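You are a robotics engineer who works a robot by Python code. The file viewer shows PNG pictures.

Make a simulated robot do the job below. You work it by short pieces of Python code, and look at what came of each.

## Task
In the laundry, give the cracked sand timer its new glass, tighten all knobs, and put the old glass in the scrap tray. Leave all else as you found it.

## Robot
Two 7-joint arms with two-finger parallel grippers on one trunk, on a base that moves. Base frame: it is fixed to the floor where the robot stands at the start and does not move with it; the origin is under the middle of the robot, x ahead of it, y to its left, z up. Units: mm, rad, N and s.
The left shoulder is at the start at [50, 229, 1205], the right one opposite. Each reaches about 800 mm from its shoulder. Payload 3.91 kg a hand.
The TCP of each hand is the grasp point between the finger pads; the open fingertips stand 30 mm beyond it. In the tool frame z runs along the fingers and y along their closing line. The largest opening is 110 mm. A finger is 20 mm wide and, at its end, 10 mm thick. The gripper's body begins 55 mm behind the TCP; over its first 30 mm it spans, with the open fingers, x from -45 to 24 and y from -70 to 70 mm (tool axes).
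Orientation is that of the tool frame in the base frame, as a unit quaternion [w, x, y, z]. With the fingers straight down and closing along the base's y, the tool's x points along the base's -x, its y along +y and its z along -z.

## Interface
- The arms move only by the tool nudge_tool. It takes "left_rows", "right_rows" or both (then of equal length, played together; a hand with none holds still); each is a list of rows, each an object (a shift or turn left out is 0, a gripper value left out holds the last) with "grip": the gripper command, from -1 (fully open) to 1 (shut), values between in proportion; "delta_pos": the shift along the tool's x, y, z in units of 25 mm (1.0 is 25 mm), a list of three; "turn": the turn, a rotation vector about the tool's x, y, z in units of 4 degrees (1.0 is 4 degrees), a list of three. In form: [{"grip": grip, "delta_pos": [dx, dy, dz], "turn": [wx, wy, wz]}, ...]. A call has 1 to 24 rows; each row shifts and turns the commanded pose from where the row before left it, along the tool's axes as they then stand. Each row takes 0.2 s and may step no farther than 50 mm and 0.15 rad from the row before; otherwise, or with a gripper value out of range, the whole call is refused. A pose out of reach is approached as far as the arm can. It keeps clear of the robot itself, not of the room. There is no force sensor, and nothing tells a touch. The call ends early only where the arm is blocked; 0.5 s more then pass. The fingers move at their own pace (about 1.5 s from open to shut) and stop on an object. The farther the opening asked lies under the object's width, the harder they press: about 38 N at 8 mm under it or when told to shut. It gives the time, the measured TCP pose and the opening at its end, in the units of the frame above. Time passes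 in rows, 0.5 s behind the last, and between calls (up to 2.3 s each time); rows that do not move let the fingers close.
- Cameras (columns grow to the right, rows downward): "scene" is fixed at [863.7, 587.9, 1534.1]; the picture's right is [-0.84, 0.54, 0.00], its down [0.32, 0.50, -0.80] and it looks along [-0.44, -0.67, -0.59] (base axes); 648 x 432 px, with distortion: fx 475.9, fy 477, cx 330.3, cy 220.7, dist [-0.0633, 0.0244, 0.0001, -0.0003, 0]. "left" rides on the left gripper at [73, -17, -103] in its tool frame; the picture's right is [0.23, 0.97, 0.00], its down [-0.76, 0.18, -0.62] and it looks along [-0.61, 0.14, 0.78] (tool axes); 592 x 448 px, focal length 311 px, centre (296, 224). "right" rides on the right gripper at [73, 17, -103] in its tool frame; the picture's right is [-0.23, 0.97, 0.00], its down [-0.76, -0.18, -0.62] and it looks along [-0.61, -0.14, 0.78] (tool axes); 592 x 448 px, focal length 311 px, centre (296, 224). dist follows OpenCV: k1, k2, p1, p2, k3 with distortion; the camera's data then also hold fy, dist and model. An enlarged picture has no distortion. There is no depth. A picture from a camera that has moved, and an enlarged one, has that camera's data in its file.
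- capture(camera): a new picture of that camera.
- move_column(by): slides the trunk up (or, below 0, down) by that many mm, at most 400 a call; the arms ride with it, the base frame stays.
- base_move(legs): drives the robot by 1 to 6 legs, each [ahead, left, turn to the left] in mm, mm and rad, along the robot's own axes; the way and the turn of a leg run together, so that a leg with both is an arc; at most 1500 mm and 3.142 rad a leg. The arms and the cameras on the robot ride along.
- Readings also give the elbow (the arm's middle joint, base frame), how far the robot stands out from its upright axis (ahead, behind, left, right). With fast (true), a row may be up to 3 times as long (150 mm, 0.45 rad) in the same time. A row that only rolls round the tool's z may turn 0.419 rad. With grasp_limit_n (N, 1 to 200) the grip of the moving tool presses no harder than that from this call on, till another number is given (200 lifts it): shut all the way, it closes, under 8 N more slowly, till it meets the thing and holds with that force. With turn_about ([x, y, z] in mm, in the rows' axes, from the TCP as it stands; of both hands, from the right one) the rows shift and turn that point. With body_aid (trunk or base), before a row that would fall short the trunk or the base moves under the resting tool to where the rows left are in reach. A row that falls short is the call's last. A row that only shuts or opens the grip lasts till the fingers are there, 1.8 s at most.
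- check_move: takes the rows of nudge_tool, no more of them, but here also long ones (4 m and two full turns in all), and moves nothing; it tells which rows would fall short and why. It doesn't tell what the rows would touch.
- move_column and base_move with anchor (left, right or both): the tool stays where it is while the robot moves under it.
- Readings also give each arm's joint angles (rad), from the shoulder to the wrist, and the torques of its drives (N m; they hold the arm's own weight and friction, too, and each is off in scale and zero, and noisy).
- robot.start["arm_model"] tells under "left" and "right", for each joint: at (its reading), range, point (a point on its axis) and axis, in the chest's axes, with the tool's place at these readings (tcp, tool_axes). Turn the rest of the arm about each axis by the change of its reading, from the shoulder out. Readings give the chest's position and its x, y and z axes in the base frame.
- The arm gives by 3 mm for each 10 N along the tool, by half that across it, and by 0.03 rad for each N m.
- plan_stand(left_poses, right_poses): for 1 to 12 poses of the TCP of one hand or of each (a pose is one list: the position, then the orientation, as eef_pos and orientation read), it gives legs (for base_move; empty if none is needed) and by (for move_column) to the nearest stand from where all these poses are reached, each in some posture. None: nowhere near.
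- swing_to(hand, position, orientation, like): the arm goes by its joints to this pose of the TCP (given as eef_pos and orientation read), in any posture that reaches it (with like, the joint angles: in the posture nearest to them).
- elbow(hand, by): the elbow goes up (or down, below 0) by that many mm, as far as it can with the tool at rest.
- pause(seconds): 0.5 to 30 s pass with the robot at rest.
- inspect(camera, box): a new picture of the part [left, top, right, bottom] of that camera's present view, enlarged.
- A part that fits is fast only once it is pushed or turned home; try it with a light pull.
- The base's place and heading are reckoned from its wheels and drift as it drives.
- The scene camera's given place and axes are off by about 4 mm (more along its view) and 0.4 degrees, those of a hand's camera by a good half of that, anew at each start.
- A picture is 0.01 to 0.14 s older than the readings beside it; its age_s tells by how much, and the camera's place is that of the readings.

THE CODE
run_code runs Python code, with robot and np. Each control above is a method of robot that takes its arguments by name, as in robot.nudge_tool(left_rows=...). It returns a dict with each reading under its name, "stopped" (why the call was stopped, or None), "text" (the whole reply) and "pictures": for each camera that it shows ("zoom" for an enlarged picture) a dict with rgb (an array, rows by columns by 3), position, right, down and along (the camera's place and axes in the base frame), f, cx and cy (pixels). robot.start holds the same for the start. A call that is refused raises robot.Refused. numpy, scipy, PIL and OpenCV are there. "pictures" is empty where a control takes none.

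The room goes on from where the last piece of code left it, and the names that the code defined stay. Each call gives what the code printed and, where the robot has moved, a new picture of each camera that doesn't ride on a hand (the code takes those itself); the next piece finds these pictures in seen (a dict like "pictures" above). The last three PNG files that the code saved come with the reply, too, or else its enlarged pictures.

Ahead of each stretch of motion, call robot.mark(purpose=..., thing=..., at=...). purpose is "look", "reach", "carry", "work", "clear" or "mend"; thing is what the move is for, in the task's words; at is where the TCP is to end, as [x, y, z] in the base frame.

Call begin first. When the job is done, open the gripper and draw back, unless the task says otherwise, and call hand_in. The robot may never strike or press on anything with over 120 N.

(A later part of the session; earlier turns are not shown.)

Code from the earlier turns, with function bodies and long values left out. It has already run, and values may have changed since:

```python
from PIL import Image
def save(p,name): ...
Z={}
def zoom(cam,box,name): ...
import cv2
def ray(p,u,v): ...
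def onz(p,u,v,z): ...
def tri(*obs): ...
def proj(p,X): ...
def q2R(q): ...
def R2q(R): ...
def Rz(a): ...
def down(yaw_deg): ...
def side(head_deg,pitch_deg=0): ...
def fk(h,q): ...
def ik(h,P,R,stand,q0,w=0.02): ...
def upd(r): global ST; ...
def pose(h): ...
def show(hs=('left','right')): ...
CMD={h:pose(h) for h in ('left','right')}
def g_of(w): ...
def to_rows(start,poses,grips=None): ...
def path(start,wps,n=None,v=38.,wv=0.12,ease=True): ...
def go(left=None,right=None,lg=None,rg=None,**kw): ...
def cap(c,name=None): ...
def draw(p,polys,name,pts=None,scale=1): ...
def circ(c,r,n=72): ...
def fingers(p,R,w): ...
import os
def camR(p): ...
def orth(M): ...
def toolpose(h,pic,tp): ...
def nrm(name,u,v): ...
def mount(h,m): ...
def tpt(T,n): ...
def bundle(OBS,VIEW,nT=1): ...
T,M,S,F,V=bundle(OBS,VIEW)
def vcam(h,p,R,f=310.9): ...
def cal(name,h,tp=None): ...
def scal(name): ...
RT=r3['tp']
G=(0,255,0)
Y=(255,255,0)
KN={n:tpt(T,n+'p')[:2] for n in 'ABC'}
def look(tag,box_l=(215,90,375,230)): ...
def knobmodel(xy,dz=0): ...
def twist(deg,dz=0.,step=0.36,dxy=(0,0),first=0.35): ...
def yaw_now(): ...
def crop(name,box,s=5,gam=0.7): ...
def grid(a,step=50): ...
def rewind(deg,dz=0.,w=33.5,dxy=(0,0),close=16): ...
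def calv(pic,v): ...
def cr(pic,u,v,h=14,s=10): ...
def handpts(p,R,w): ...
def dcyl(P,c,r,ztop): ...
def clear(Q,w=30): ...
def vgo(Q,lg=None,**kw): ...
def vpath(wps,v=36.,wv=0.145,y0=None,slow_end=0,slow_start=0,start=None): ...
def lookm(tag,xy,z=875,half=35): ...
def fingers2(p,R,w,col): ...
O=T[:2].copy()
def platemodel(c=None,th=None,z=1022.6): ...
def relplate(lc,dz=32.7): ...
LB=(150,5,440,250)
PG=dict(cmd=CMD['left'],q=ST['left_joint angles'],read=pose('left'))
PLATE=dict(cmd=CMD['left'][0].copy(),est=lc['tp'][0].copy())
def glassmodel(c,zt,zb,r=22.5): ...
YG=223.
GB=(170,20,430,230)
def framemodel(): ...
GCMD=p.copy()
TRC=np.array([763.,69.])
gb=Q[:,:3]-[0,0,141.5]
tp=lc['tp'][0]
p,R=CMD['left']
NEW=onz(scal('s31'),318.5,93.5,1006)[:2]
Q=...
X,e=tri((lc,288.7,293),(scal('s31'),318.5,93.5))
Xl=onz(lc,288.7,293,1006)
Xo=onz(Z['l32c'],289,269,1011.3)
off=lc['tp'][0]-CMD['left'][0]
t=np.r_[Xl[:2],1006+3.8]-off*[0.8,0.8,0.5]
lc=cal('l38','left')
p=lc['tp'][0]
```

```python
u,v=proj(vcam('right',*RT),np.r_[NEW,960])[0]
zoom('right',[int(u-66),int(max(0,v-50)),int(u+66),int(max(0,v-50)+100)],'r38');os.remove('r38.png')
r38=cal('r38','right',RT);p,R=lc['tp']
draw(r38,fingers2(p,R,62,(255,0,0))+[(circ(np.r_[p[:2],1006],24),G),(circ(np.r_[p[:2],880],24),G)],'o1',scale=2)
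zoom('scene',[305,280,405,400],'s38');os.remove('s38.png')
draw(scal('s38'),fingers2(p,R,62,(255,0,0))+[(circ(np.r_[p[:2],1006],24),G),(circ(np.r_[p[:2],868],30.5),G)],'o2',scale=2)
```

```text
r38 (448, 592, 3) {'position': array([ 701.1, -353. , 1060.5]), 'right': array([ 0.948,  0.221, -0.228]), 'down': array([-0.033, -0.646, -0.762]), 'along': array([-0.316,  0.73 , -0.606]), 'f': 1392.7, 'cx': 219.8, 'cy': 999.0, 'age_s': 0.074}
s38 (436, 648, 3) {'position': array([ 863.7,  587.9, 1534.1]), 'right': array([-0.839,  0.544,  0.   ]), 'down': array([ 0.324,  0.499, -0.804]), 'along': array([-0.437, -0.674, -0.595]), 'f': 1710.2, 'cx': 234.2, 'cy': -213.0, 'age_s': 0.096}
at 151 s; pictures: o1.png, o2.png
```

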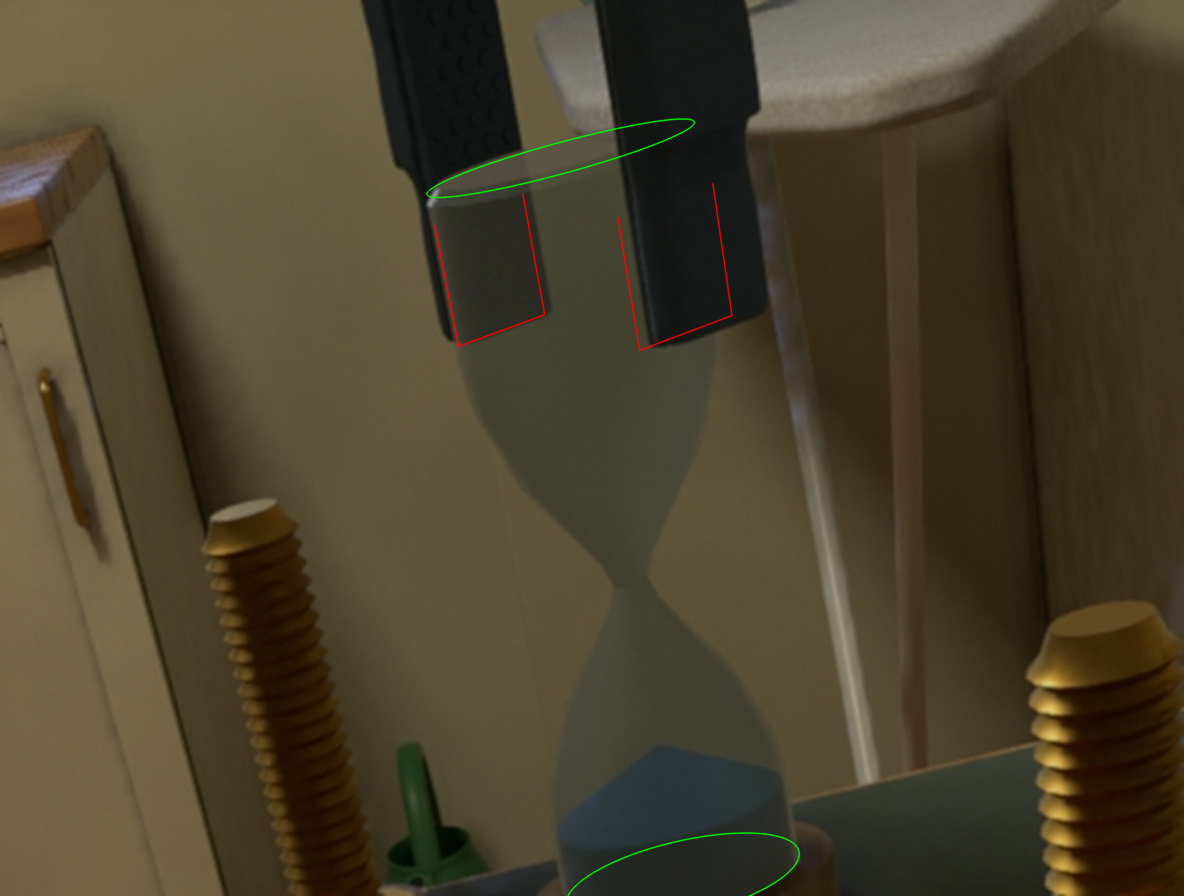

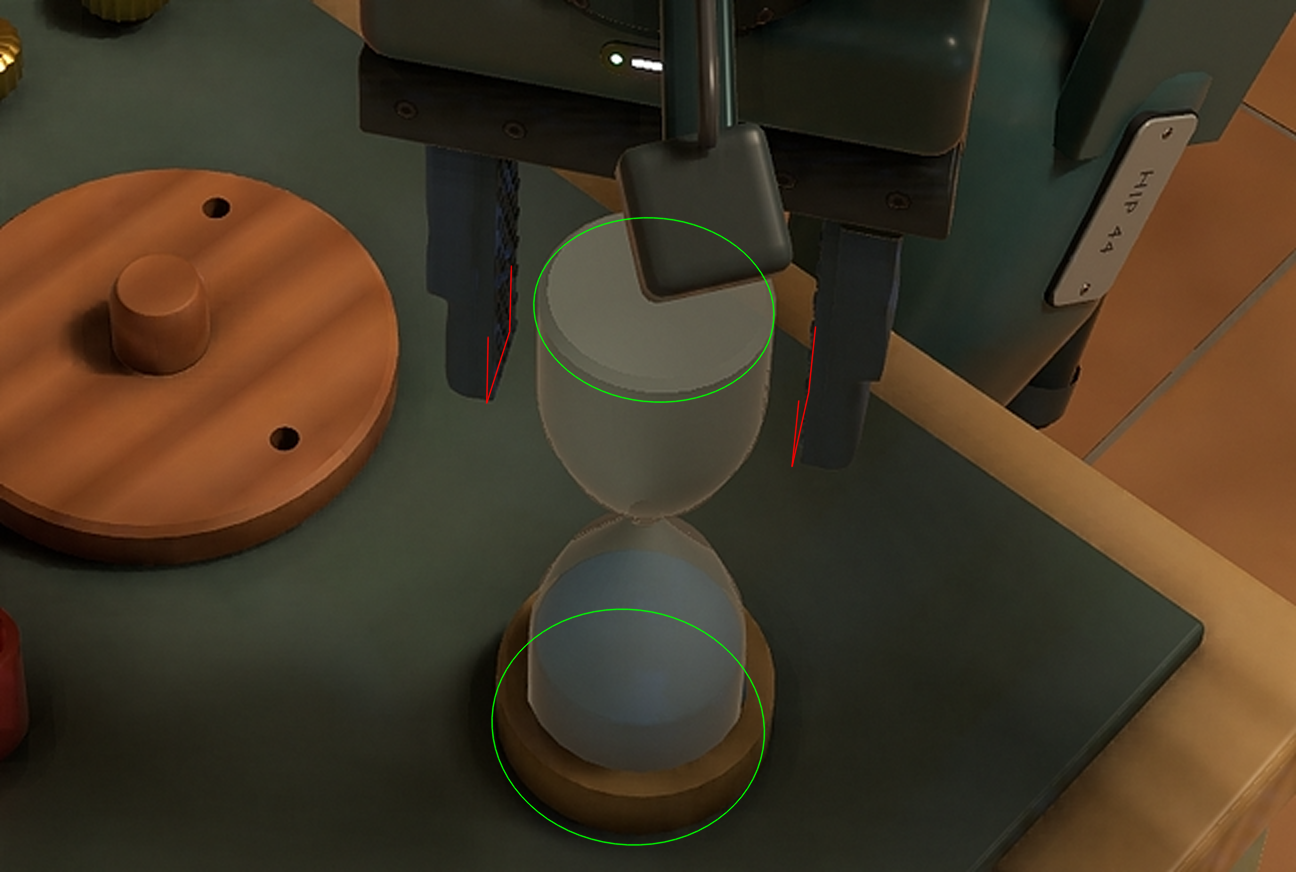

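```python
p,R=CMD['left'];p2=p-2.3*R[:,0]-[0,0,1.0]
robot.mark(purpose='carry',thing='new glass',at=[O[0],O[1],1014.5])
r=go(left=[(p2,R),(p2,R)],lg=[None,30],grasp_limit_n=12)
Z['l39']=robot.inspect(camera='left',box=list(GB))['pictures']['zoom'];lc=cal('l39','left');print(lc['tp'][0],lc['tp'][0]-CMD['left'][0])
p=lc['tp'][0]
draw(lc,[(circ(np.r_[p[:2],p[2]-3.4],24),G),(circ(np.r_[p[:2],p[2]-136.7],25.3),Y)],'o1',scale=2)
```

```text
left err [ 0.688 -0.35   1.942] [-0.0026, 0.0011, 0.0012] open 47.9 q7 1.421 tq7 0.0
[ 579.777  218.235 1009.502] [ 0.665 -1.016  1.644]
at 152 s; pictures: scene, o1.png
```

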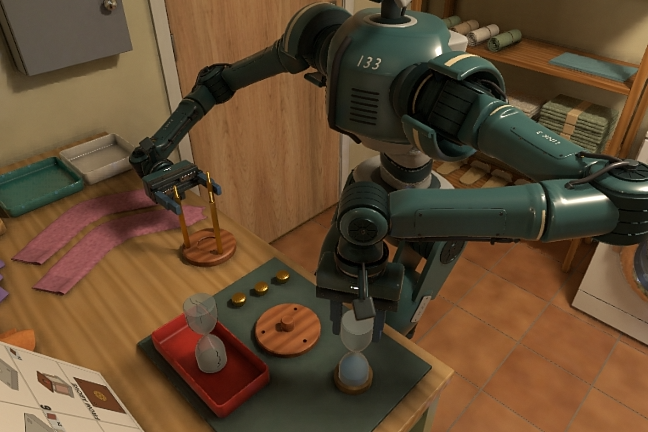

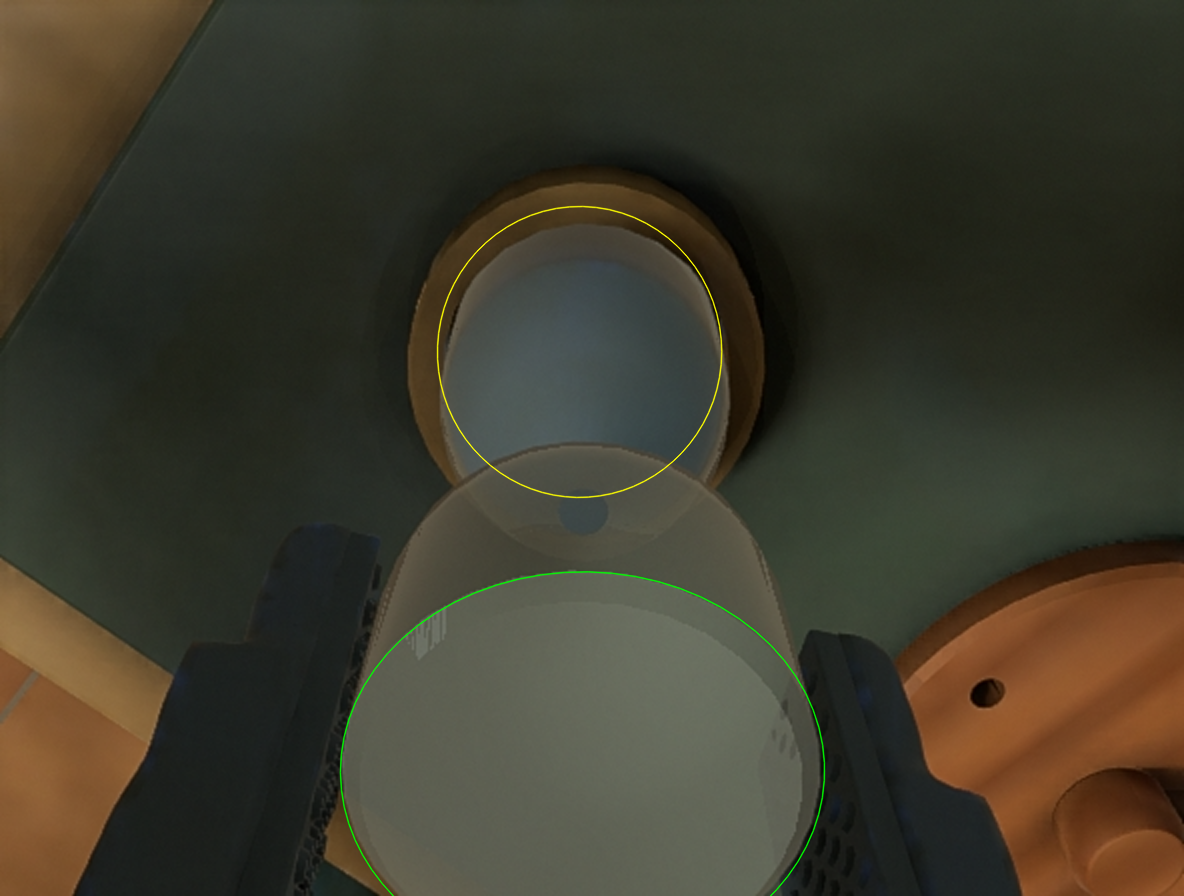

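```python
p=CMD['left'][0].copy()
Q=vpath([(p[0],p[1],p[2]+28,YG),(586,185,1095,YG),(610,50,1170,YG),(643,-150,1196,YG),(GCMD[0]-0.5,GCMD[1]-0.5,1188,YG)],slow_start=3,slow_end=2.8,v=34)
gb=Q[:,:3]-[0,0,141.5]
print(len(Q),[round(dcyl(circ(g,24),T[:2],50,1031)) for g in gb]);print(Q[:5])
r=vgo(Q)
lc,rc,sc=look('40',box_l=GB)
zoom('scene',[140,95,270,275],'s40b');os.remove('s40b.png')
tp=lc['tp'][0];print(tp)
draw(scal('s40b'),[(circ(tp-[0,0,3.3],24),G),(circ(tp-[0,0,141],24),G),(circ(np.r_[O,878],25.3),Y)],'o1',scale=2)
draw(rc,[(circ(tp-[0,0,141],24),G)],'o2')
draw(lc,[(circ(tp-[0,0,141],24),G),(circ(np.r_[O,878],25.3),Y)],'o3',scale=2)
```

```text
20 [374, 374, 374, 371, 353, 331, 306, 277, 246, 215, 184, 151, 118, 85, 54, 30, 23, 22, 18, 16]
[[ 579.112  219.25  1009.248  223.   ]
 [ 579.112  219.25  1016.737  223.   ]
 [ 579.112  219.25  1028.635  223.   ]
 [ 579.684  216.468 1045.784  223.   ]
 [ 583.323  198.55  1077.654  223.   ]]
  left err [-0.694 -2.511  1.1  ] [-0.0026, 0.0011, 0.0012] open 47.9 q7 1.99 tq7 -0.01
left pose est - cmd [-0.342 -2.952  0.778]  right read [ 660.9 -256.5  988.8] 86.5 [-0.554, 0.44, 0.554, 0.44]
s40b (436, 648, 3) {'position': array([ 863.7,  587.9, 1534.1]), 'right': array([-0.839,  0.544,  0.   ]), 'down': array([ 0.324,  0.499, -0.804]), 'along': array([-0.437, -0.674, -0.595]), 'f': 1141.8, 'cx': 627.6, 'cy': 304.9, 'age_s': 0.085}
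[ 653.852 -224.641 1188.778]
at 157 s; pictures: scene, o1.png, o2.png, o3.png
```

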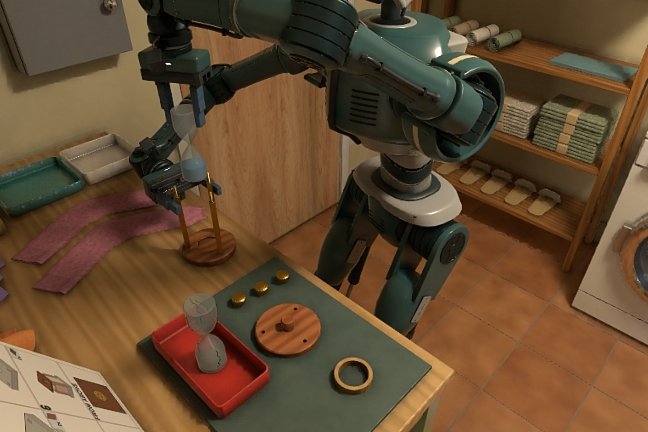

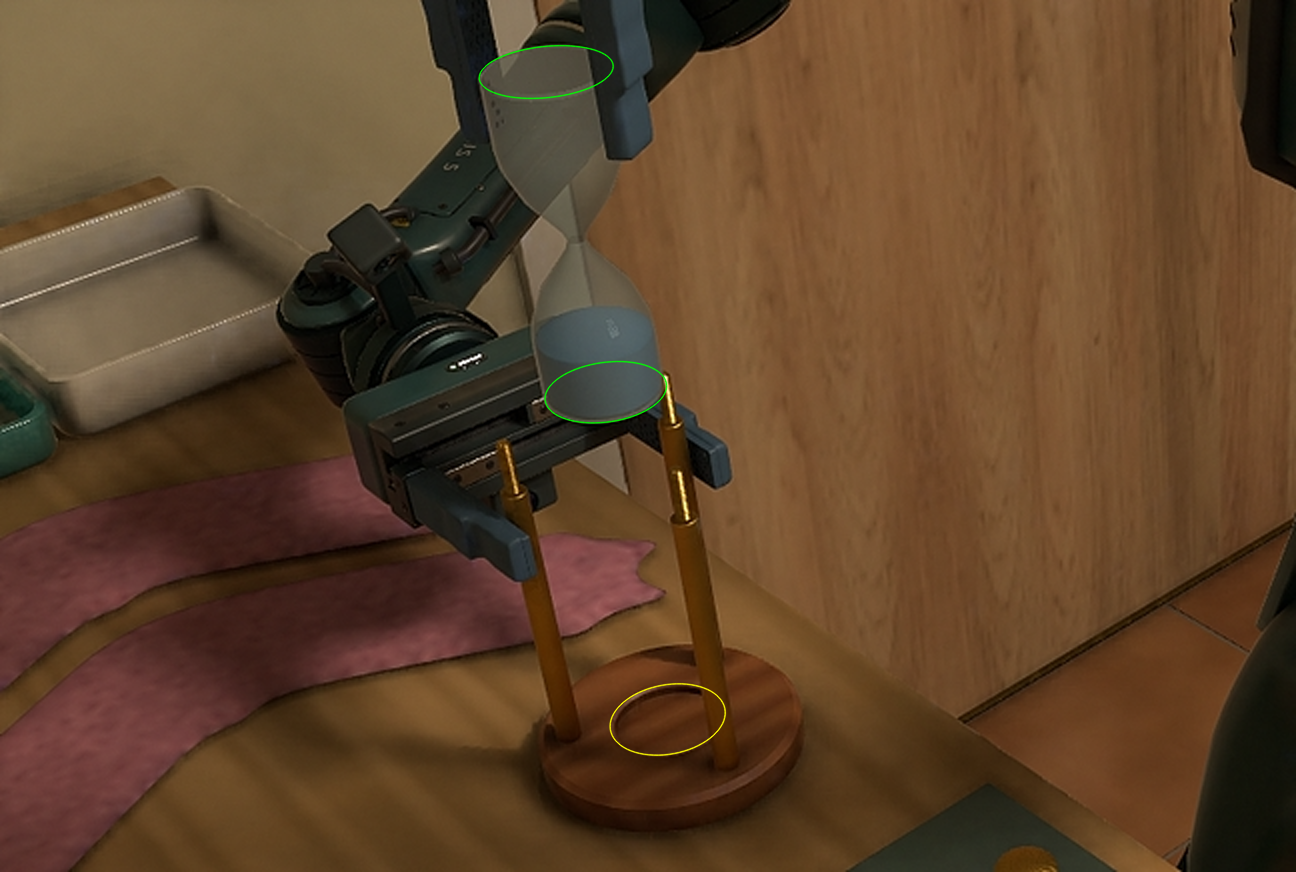

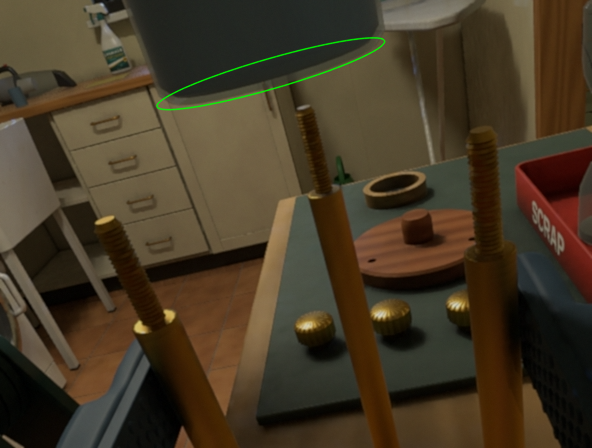

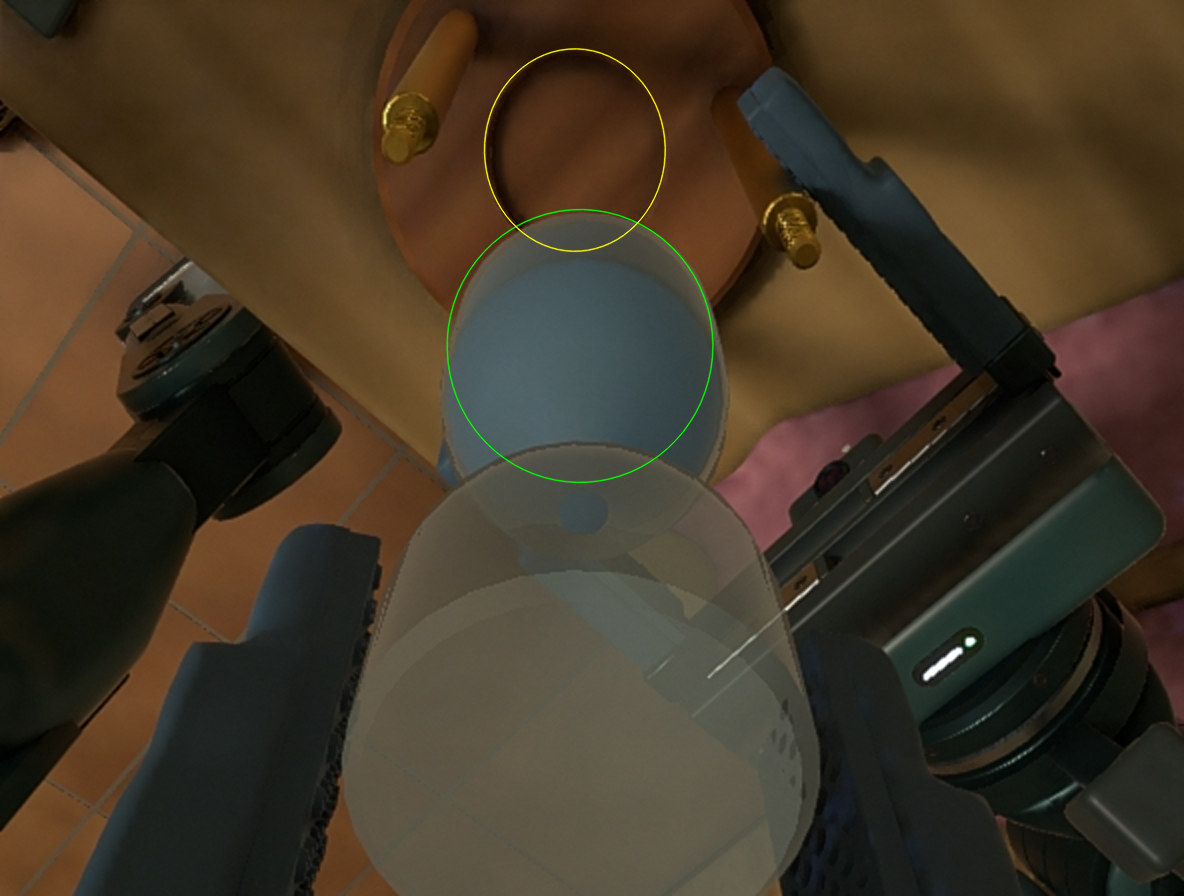

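```python
p=CMD['left'][0].copy();t=np.array([p[0]-0.2,p[1]+1.2,1023.5])
Q=vpath([(t[0],t[1],1120,YG),(t[0],t[1],1045,YG),(t[0],t[1],t[2],YG)],v=28,slow_end=2)
print(Q[:,2])
r=vgo(Q)
Z['l41']=robot.inspect(camera='left',box=[235,50,360,145])['pictures']['zoom'];lc=cal('l41','left');tp=lc['tp'][0];print(tp,tp-CMD['left'][0])
Z['s41']=robot.inspect(camera='scene',box=[170,210,250,270])['pictures']['zoom']
pl=[(circ(np.r_[O,878],25.3),Y)]
draw(lc,pl+[(circ(tp-[0,0,141],24),G)],'o1',scale=2)
draw(scal('s41'),pl+[(circ(tp-[0,0,141],24),G)],'o2',scale=2)
a=cv2.resize(Z['l41']['rgb'],None,fx=2,fy=2,interpolation=cv2.INTER_CUBIC);Image.fromarray((255*(a/255.)**0.6).astype(np.uint8)).save('o3.png')
```

```text
[1173.441 1149.176 1124.909 1098.947 1071.521 1049.442 1036.133 1026.545
 1023.5  ]
  left err [-0.294 -2.111  0.5  ] [-0.0045, 0.0004, 0.0012] open 47.9 q7 2.091 tq7 0.06
[ 653.607 -222.848 1024.071] [-0.387 -2.359  0.571]
at 159 s; pictures: scene, o1.png, o2.png, o3.png
```

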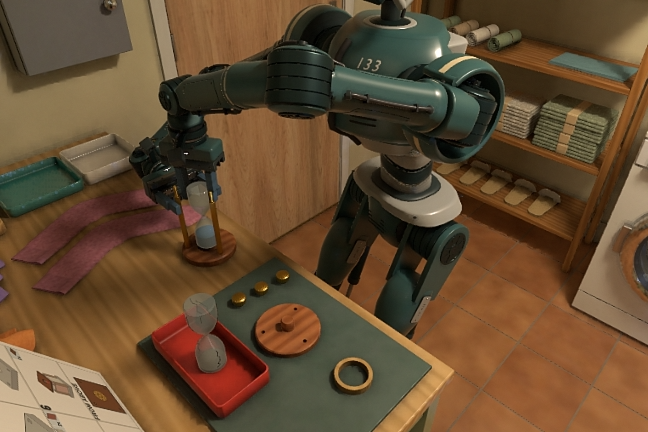

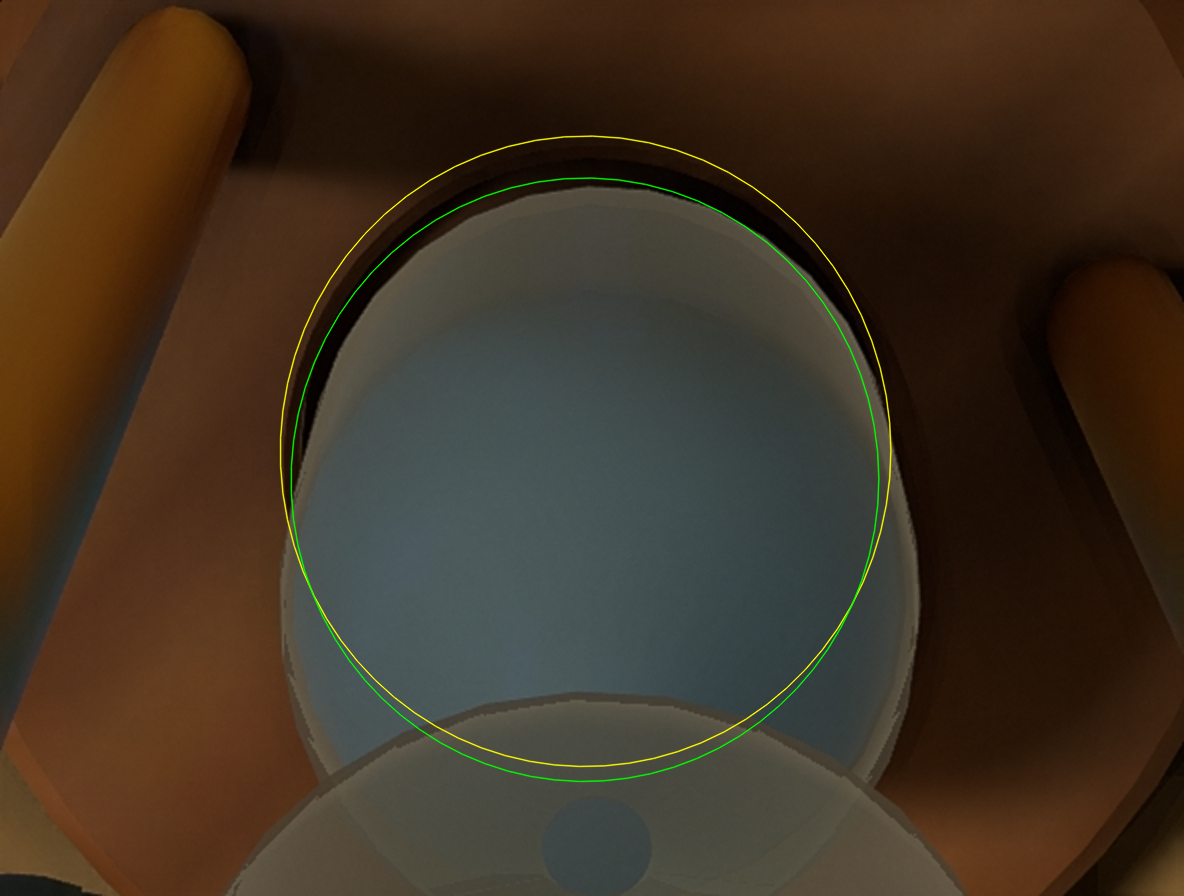

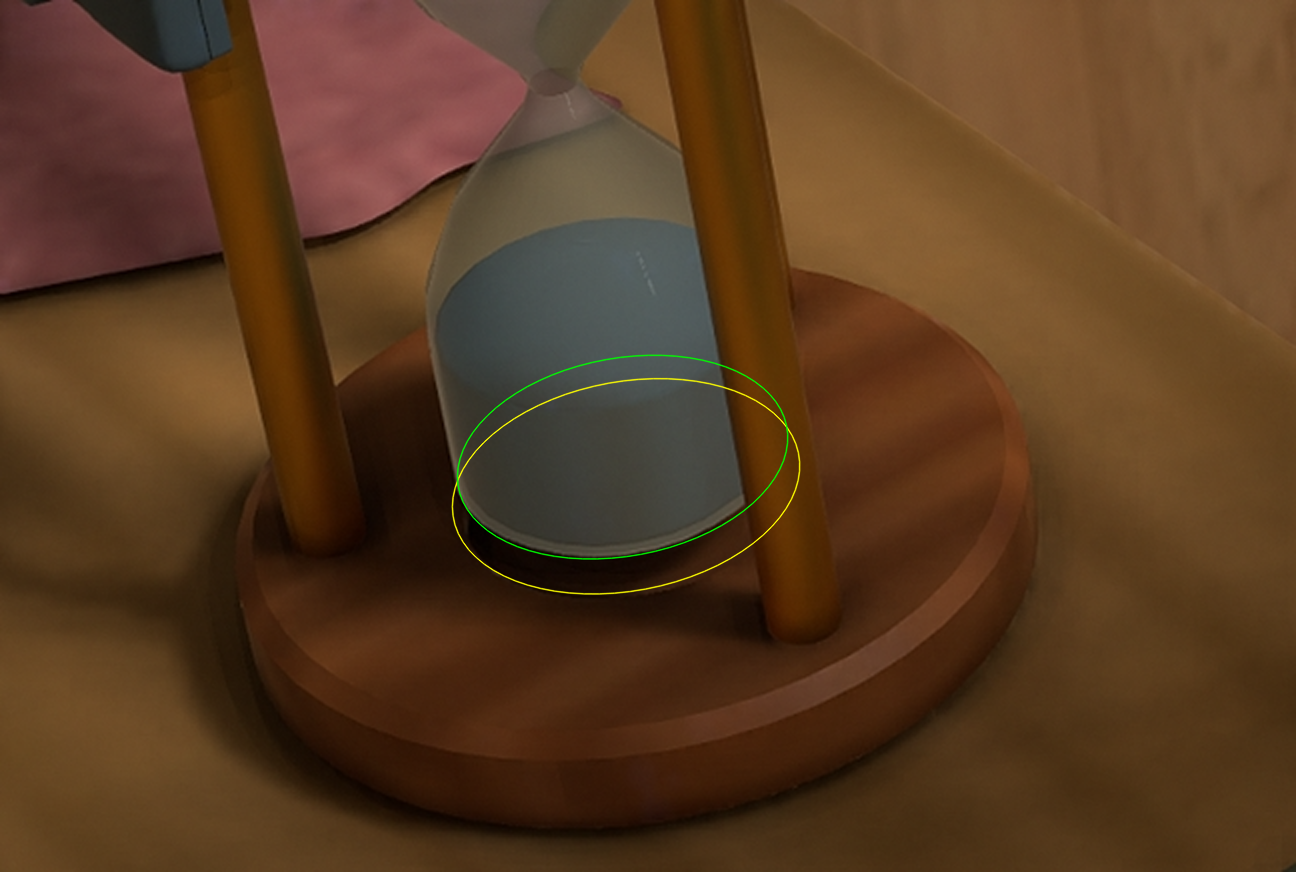

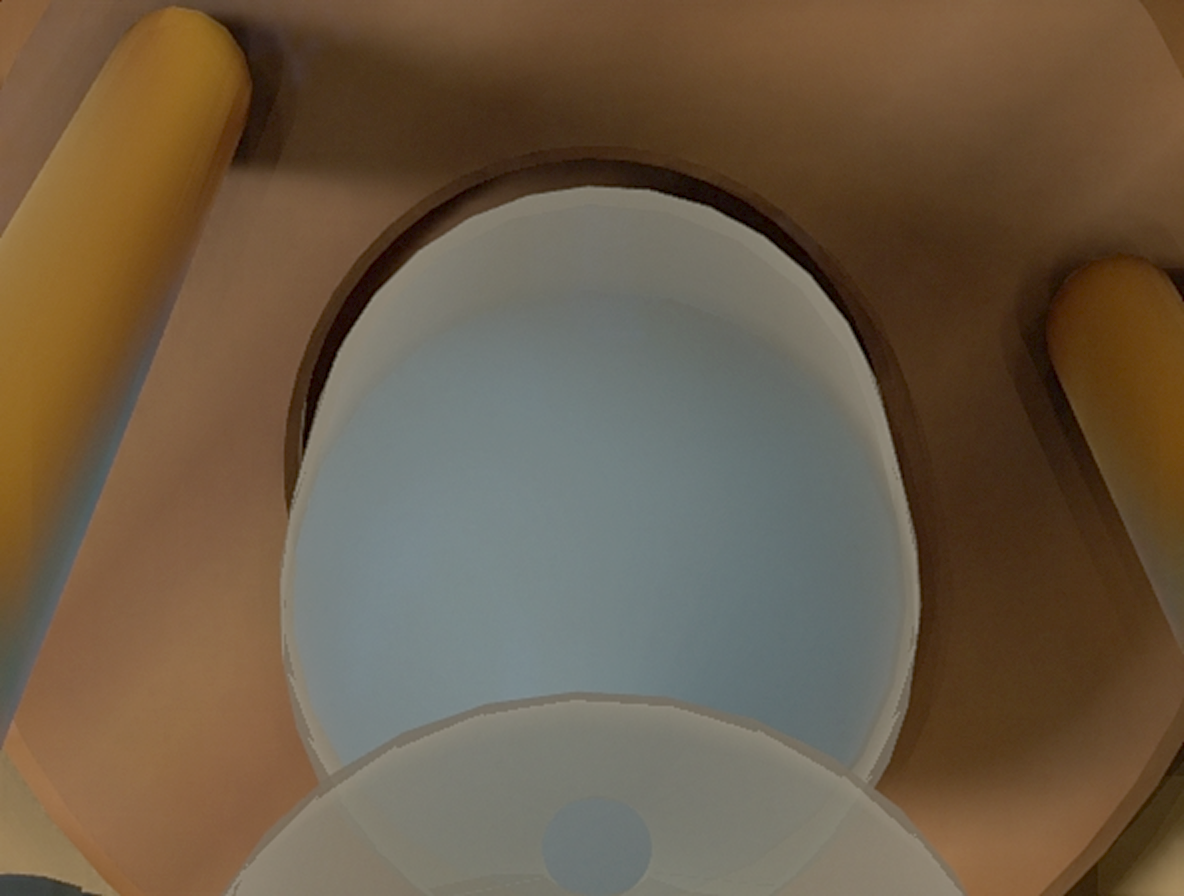

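```python
p,R=CMD['left'];p=p+[-0.3,0.4,0]
r=go(left=[(p-[0,0,z],R) for z in (2.5,5,7.5,9.5,10.3)])
show()
Z['l42']=robot.inspect(camera='left',box=[235,50,360,145])['pictures']['zoom'];lc=cal('l42','left');tp=lc['tp'][0];print(tp,tp-CMD['left'][0])
Z['s42']=robot.inspect(camera='scene',box=[160,215,250,275])['pictures']['zoom']
Z['r42']=robot.inspect(camera='right',box=[110,0,430,225])['pictures']['zoom']
Image.fromarray(np.hstack([Z['s_base']['rgb'],Z['s42']['rgb']])).save('o1.png')
Image.fromarray(np.hstack([Z['r34']['rgb'],Z['r42']['rgb']])).save('o2.png')
a=Z['l42']['rgb'];Image.fromarray((255*(a/255.)**0.6).astype(np.uint8)).save('o3.png')
```

```text
left err [-0.894 -0.311  0.1  ] [-0.0045, 0.0004, 0.0012] open 47.9 q7 2.096 tq7 -0.04
left t 159.9 [ 652.8 -220.4 1013.3] z [-0.0, -0.004, -1.0] x [0.731, 0.683, -0.003] open 47.9 
   q [ 1.916 -0.044 -1.984  1.452 -1.15   1.211  2.096] tq [11.91  3.21  5.11 -2.61 -0.04 -0.04 -0.04]
right t 159.9 [ 660.9 -256.5  988.8] z [-0.227, 0.974, 0.002] x [0.0, -0.002, 1.0] open 86.5 
   q [ 0.916  0.838 -1.29   1.456 -0.298  1.201 -1.854] tq [12.69  2.86  6.81  2.48  1.    0.43 -0.14]
[ 653.02  -221.084 1013.396] [-0.674 -0.995  0.196]
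at 160 s; pictures: scene, o1.png, o2.png, o3.png
```

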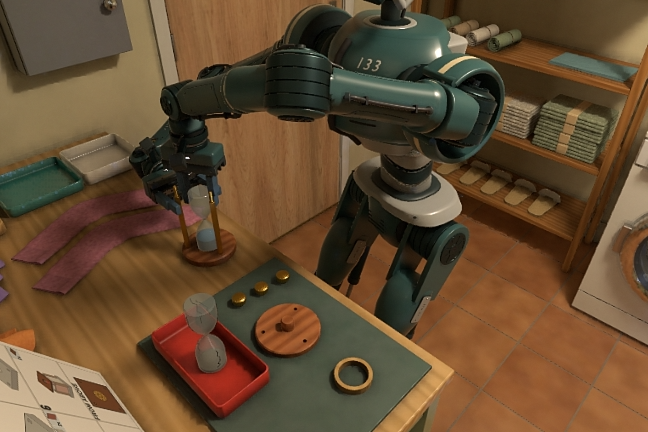

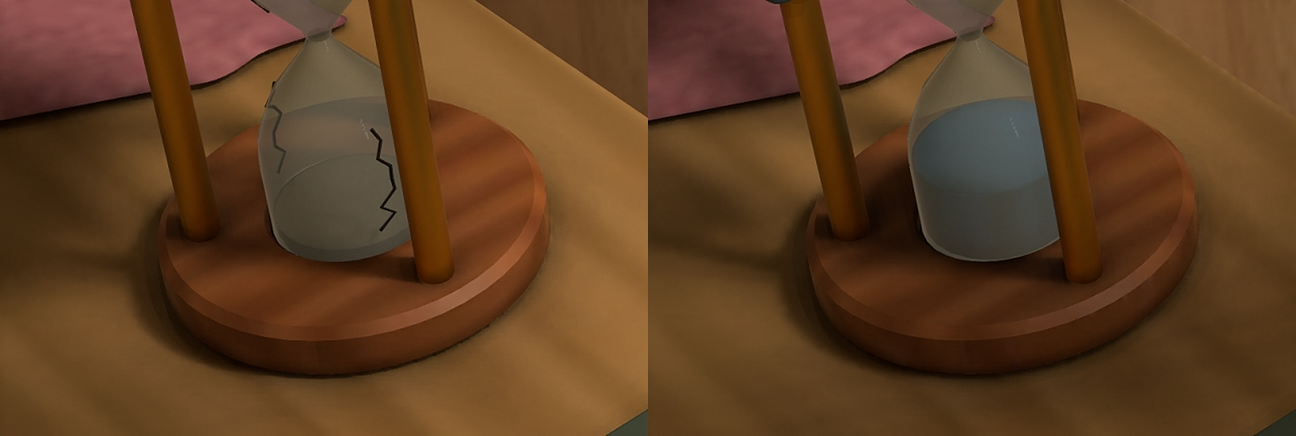

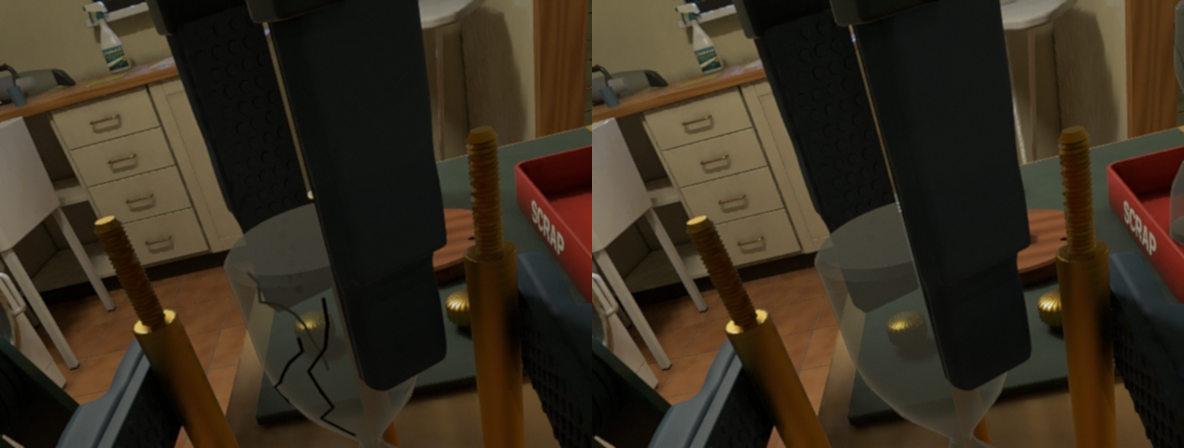

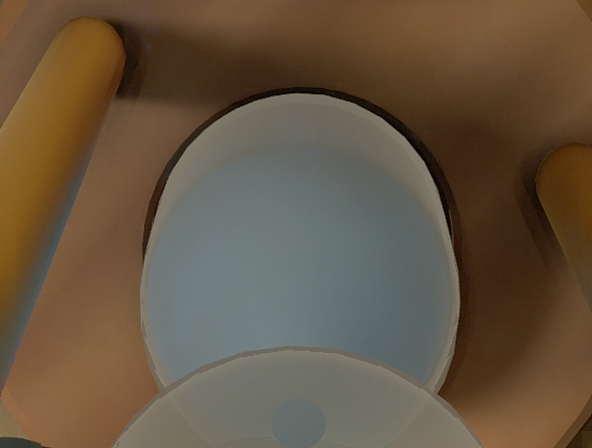

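```python
p,R=CMD['left']
robot.mark(purpose='clear',thing='new glass',at=(p+[0,0,55]).tolist())
p=p+[0.2,-0.3,-0.7]
r=go(left=[(p,R),(p,R)],lg=[None,60])
Z['r43']=robot.inspect(camera='right',box=[110,0,430,225])['pictures']['zoom']
pe=PLATE['est']
Q=vpath([(p[0],p[1],1066,YG),(648,-175,1084,213),(634,-30,1050,183),(pe[0],pe[1]-2,975,156),(pe[0],pe[1]+1,938,150)],slow_start=3.2,slow_end=2,v=34)
print(len(Q));print(Q)
print([round(min(dcyl(handpts(q[:3],down(q[3]),60),KN[n],3,1031) for n in 'ABC')) for q in Q])
print([round(dcyl(handpts(q[:3],down(q[3]),60),TRC,24,1010)) for q in Q])
robot.mark(purpose='reach',thing='top plate of the sand timer',at=[pe[0],pe[1],914])
r=vgo(Q,lg=[60]*6+[35]*(len(Q)-6))
Z['l44']=robot.inspect(camera='left',box=[170,25,420,235])['pictures']['zoom'];lc=cal('l44','left');tp=lc['tp'][0];print(tp,tp-CMD['left'][0])
draw(lc,platemodel(pe[:2],None,882.3),'o1',scale=2)
Z['r44']=robot.inspect(camera='right',box=[110,50,430,275])['pictures']['zoom']
Image.fromarray(np.hstack([Z['r29']['rgb'],Z['r44']['rgb']])).save('o2.png')
Z['s44']=robot.inspect(camera='scene',box=[160,170,250,270])['pictures']['zoom']
Image.fromarray(np.hstack([Z['s30']['rgb'],Z['s44']['rgb']])).save('o3.png')
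```

```text
left err [ 0.306 -1.911 -0.3  ] [-0.0052, 0.0023, 0.0012] open 59.7 q7 2.093 tq7 0.06
16
[[ 653.894 -220.389 1023.683  223.   ]
 [ 653.894 -220.389 1040.881  223.   ]
 [ 653.894 -220.389 1056.39   223.   ]
 [ 653.373 -216.587 1070.889  220.822]
 [ 648.64  -180.413 1083.631  214.073]
 [ 645.128 -148.066 1082.289  207.4  ]
 [ 641.97  -115.024 1076.489  200.743]
 [ 638.972  -81.965 1067.754  194.085]
 [ 636.01   -50.038 1057.302  187.427]
 [ 632.893  -19.705 1045.847  180.673]
 [ 629.014   14.509 1028.821  173.726]
 [ 625.199   47.164 1007.649  166.779]
 [ 622.641   69.546  985.92   159.832]
 [ 622.202   75.388  966.723  154.687]
 [ 622.202   77.019  948.644  151.758]
 [ 622.202   77.324  938.     150.   ]]
[8, 8, 8, 11, 33, 22, 26, 54, 86, 112, 130, 154, 174, 181, 184, 185]
[202, 211, 220, 226, 212, 195, 170, 144, 122, 106, 97, 79, 58, 39, 22, 14]
  left err [-0.102 -2.424  0.6  ] [0.0009, -0.0044, -0.0022] open 35.8 q7 0.586 tq7 -0.02
[622.691  75.383 938.216] [ 0.489 -1.941  0.216]
at 164 s; pictures: scene, o1.png, o2.png, o3.png
```

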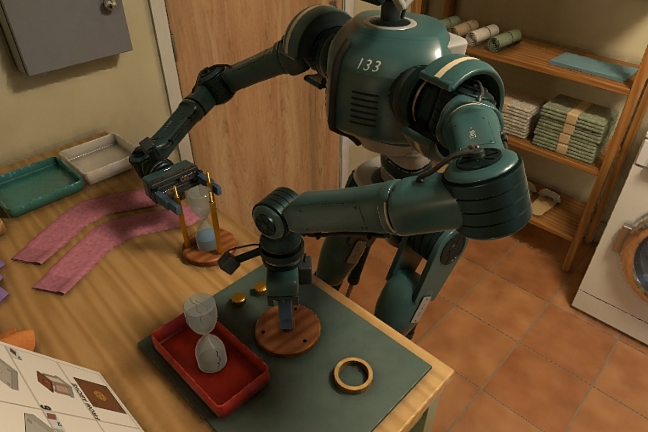

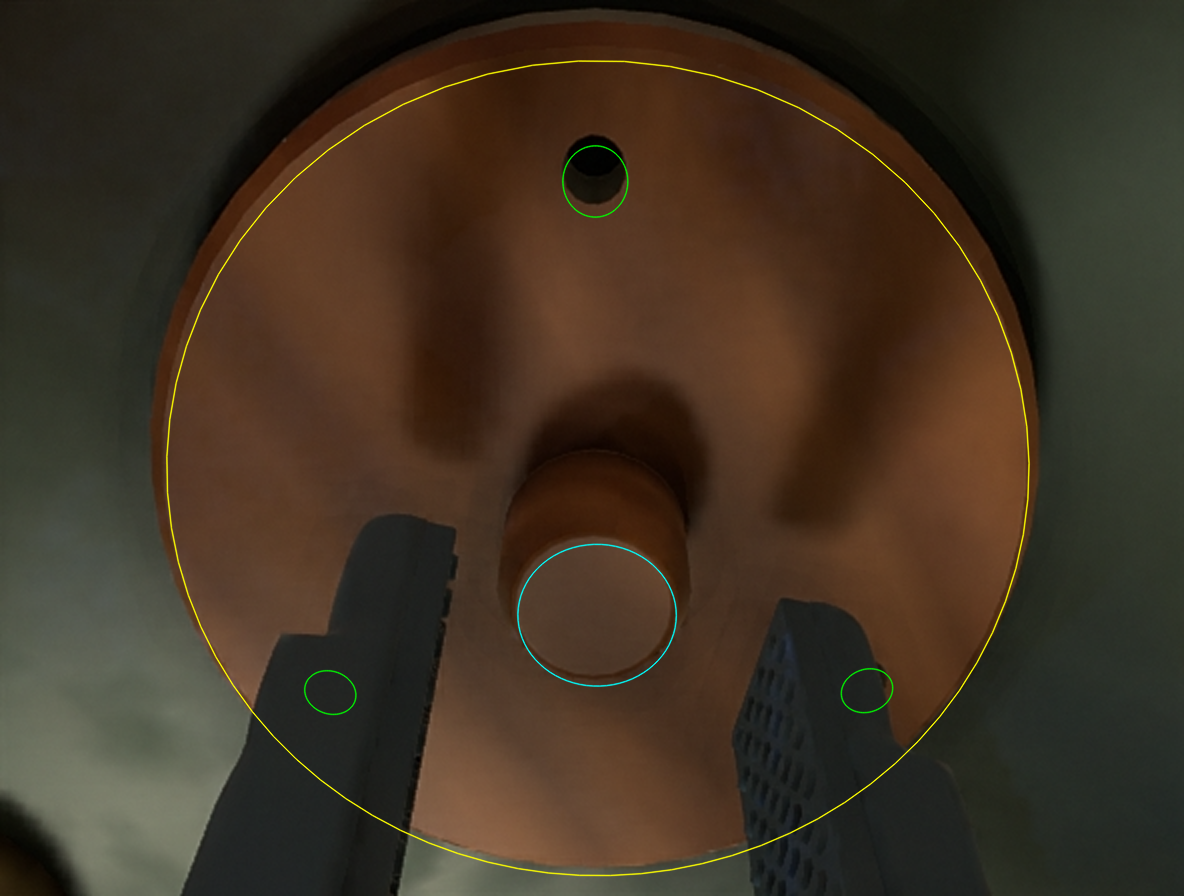

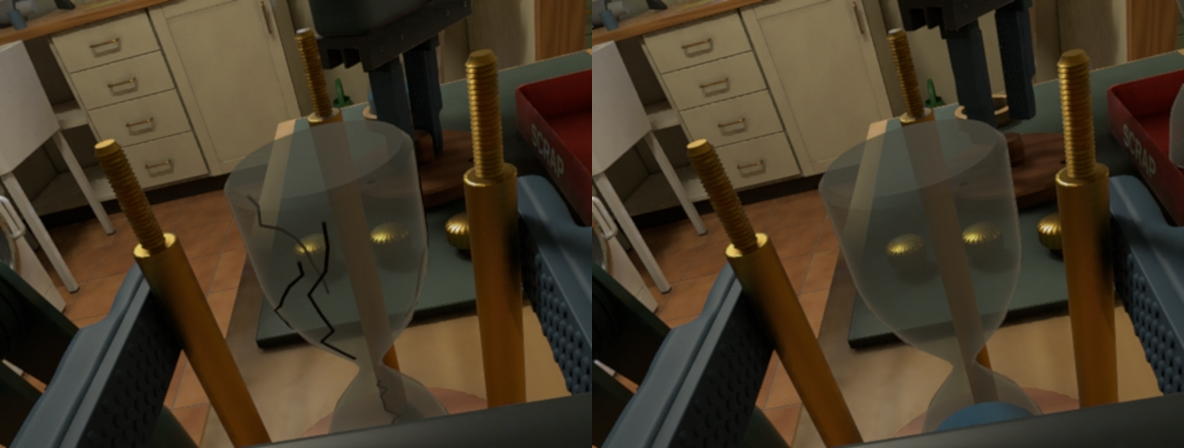

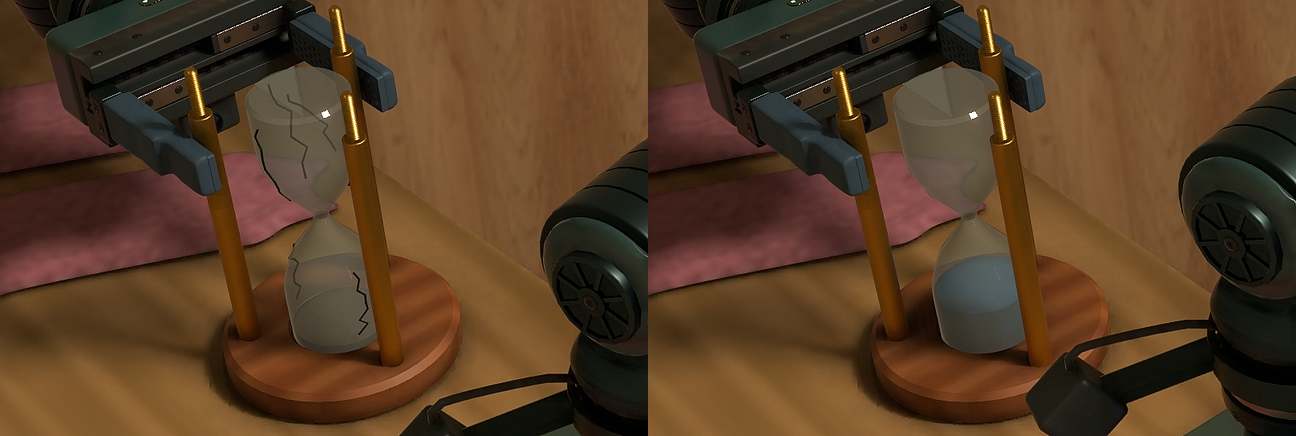

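```python
p=CMD['left'][0];t=np.array([p[0]+0.8,p[1]+0.5,914.0])
r=vgo(vpath([(t[0],t[1],t[2],150.1)],v=10))
Z['l45']=robot.inspect(camera='left',box=list(LB))['pictures']['zoom'];lc=cal('l45','left');tp=lc['tp'][0];print(tp,tp-CMD['left'][0])
draw(lc,relplate(lc,32),'o1',scale=2)
Z['s45']=robot.inspect(camera='scene',box=[170,240,335,360])['pictures']['zoom'];save(Z['s45'],'o2.png')
Image.fromarray(np.hstack([Z['l29']['rgb'],Z['l45']['rgb']])).save('o3.png')
```

```text
left err [-0.502 -1.124 -0.2  ] [0.0009, -0.0044, -0.004] open 35.8 q7 0.599 tq7 -0.03
[622.36   75.721 913.634] [-0.641 -2.103 -0.366]
at 166 s; pictures: scene, o1.png, o2.png, o3.png
```

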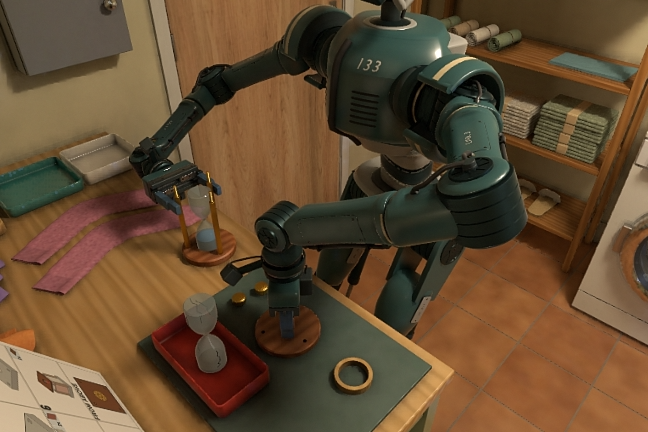

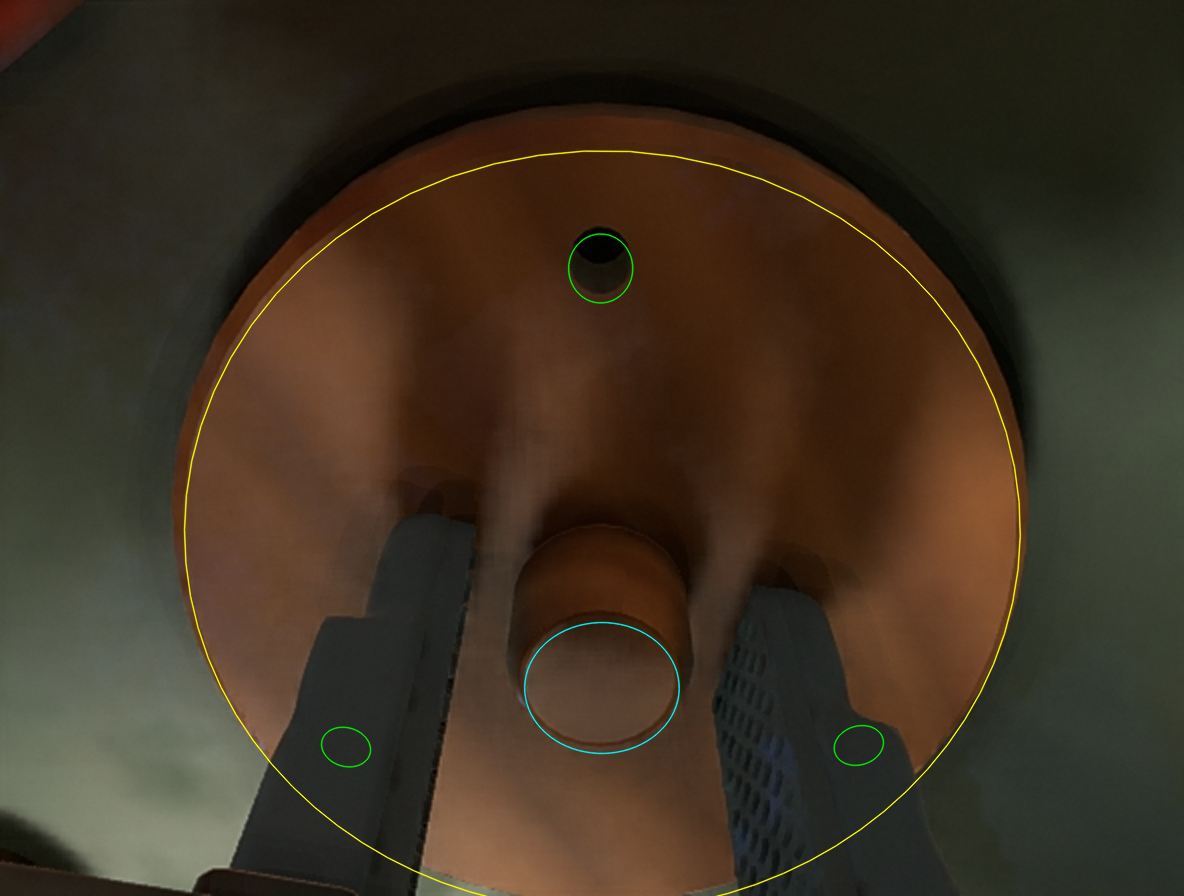

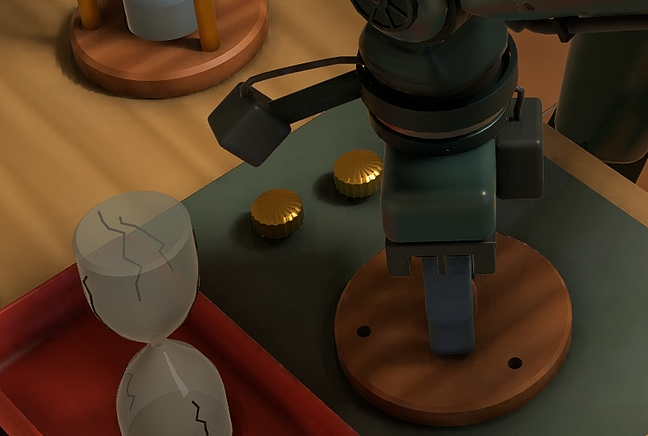

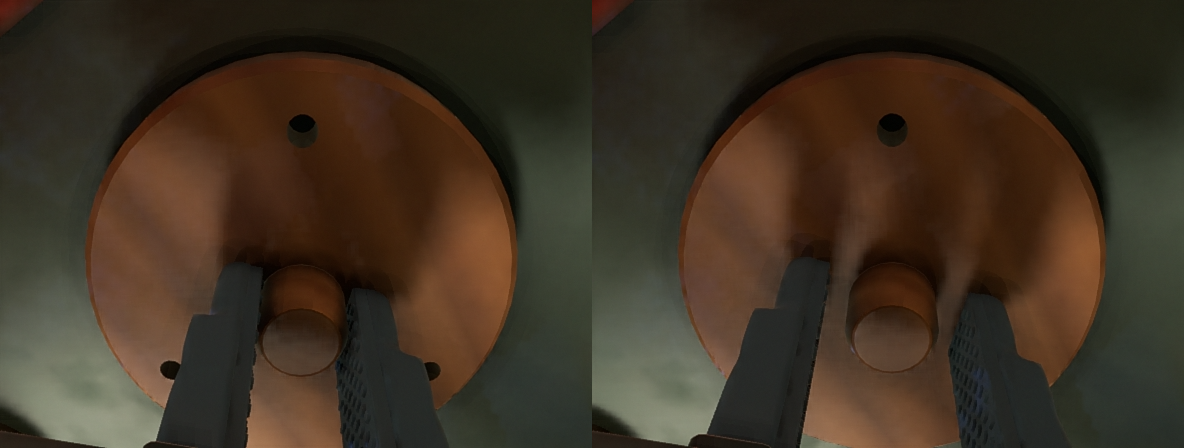

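```python
p,R=CMD['left']
robot.mark(purpose='carry',thing='top plate of the sand timer',at=[O[0],O[1],1054.5])
r=go(left=[(p,R)],lg=14,grasp_limit_n=200)
yw=150.1
t=np.array([PG['cmd'][0][0]+0.4,PG['cmd'][0][1]+1.3,1081.5])
Q=vpath([(p[0],p[1],945,yw),(625,45,1020,yw),(638,-80,1088,yw),(651,-190,1097,yw),(t[0],t[1],1091,yw),(t[0],t[1],t[2],yw)],slow_start=2,slow_end=1.6,v=32)
print(len(Q),[round(dcyl(circ(q[:3]-[0,0,46.5],58),T[:2],50,1031)) for q in Q]);print([round(dcyl(handpts(q[:3],down(q[3]),23),TRC,24,1010)) for q in Q])
r=vgo(Q)
lc,rc,sc=look('46',box_l=LB)
print(lc['tp'][0])
Image.fromarray(np.hstack([Z['l28']['rgb'],Z['l46']['rgb']])).save('o1.png')
save(rc,'o2.png');save(sc,'o3.png')
```

```text
left err [-0.202 -0.824 -0.2  ] [0.0009, -0.0044, -0.004] open 22.9 q7 0.597 tq7 0.01
17 [194, 194, 192, 182, 166, 148, 124, 96, 67, 39, 17, 17, 19, 19, 14, 10, 8]
[10, 12, 28, 57, 87, 96, 101, 114, 133, 153, 175, 199, 219, 238, 251, 249, 247]
  left err [-0.594 -1.111  0.7  ] [0.0009, -0.0044, -0.004] open 22.9 q7 0.82 tq7 -0.02
left pose est - cmd [-1.288 -1.906  0.894]  right read [ 660.9 -256.5  988.8] 86.5 [0.554, -0.439, -0.554, -0.439]
[ 652.506 -222.995 1082.394]
at 170 s; pictures: scene, o1.png, o2.png, o3.png
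```

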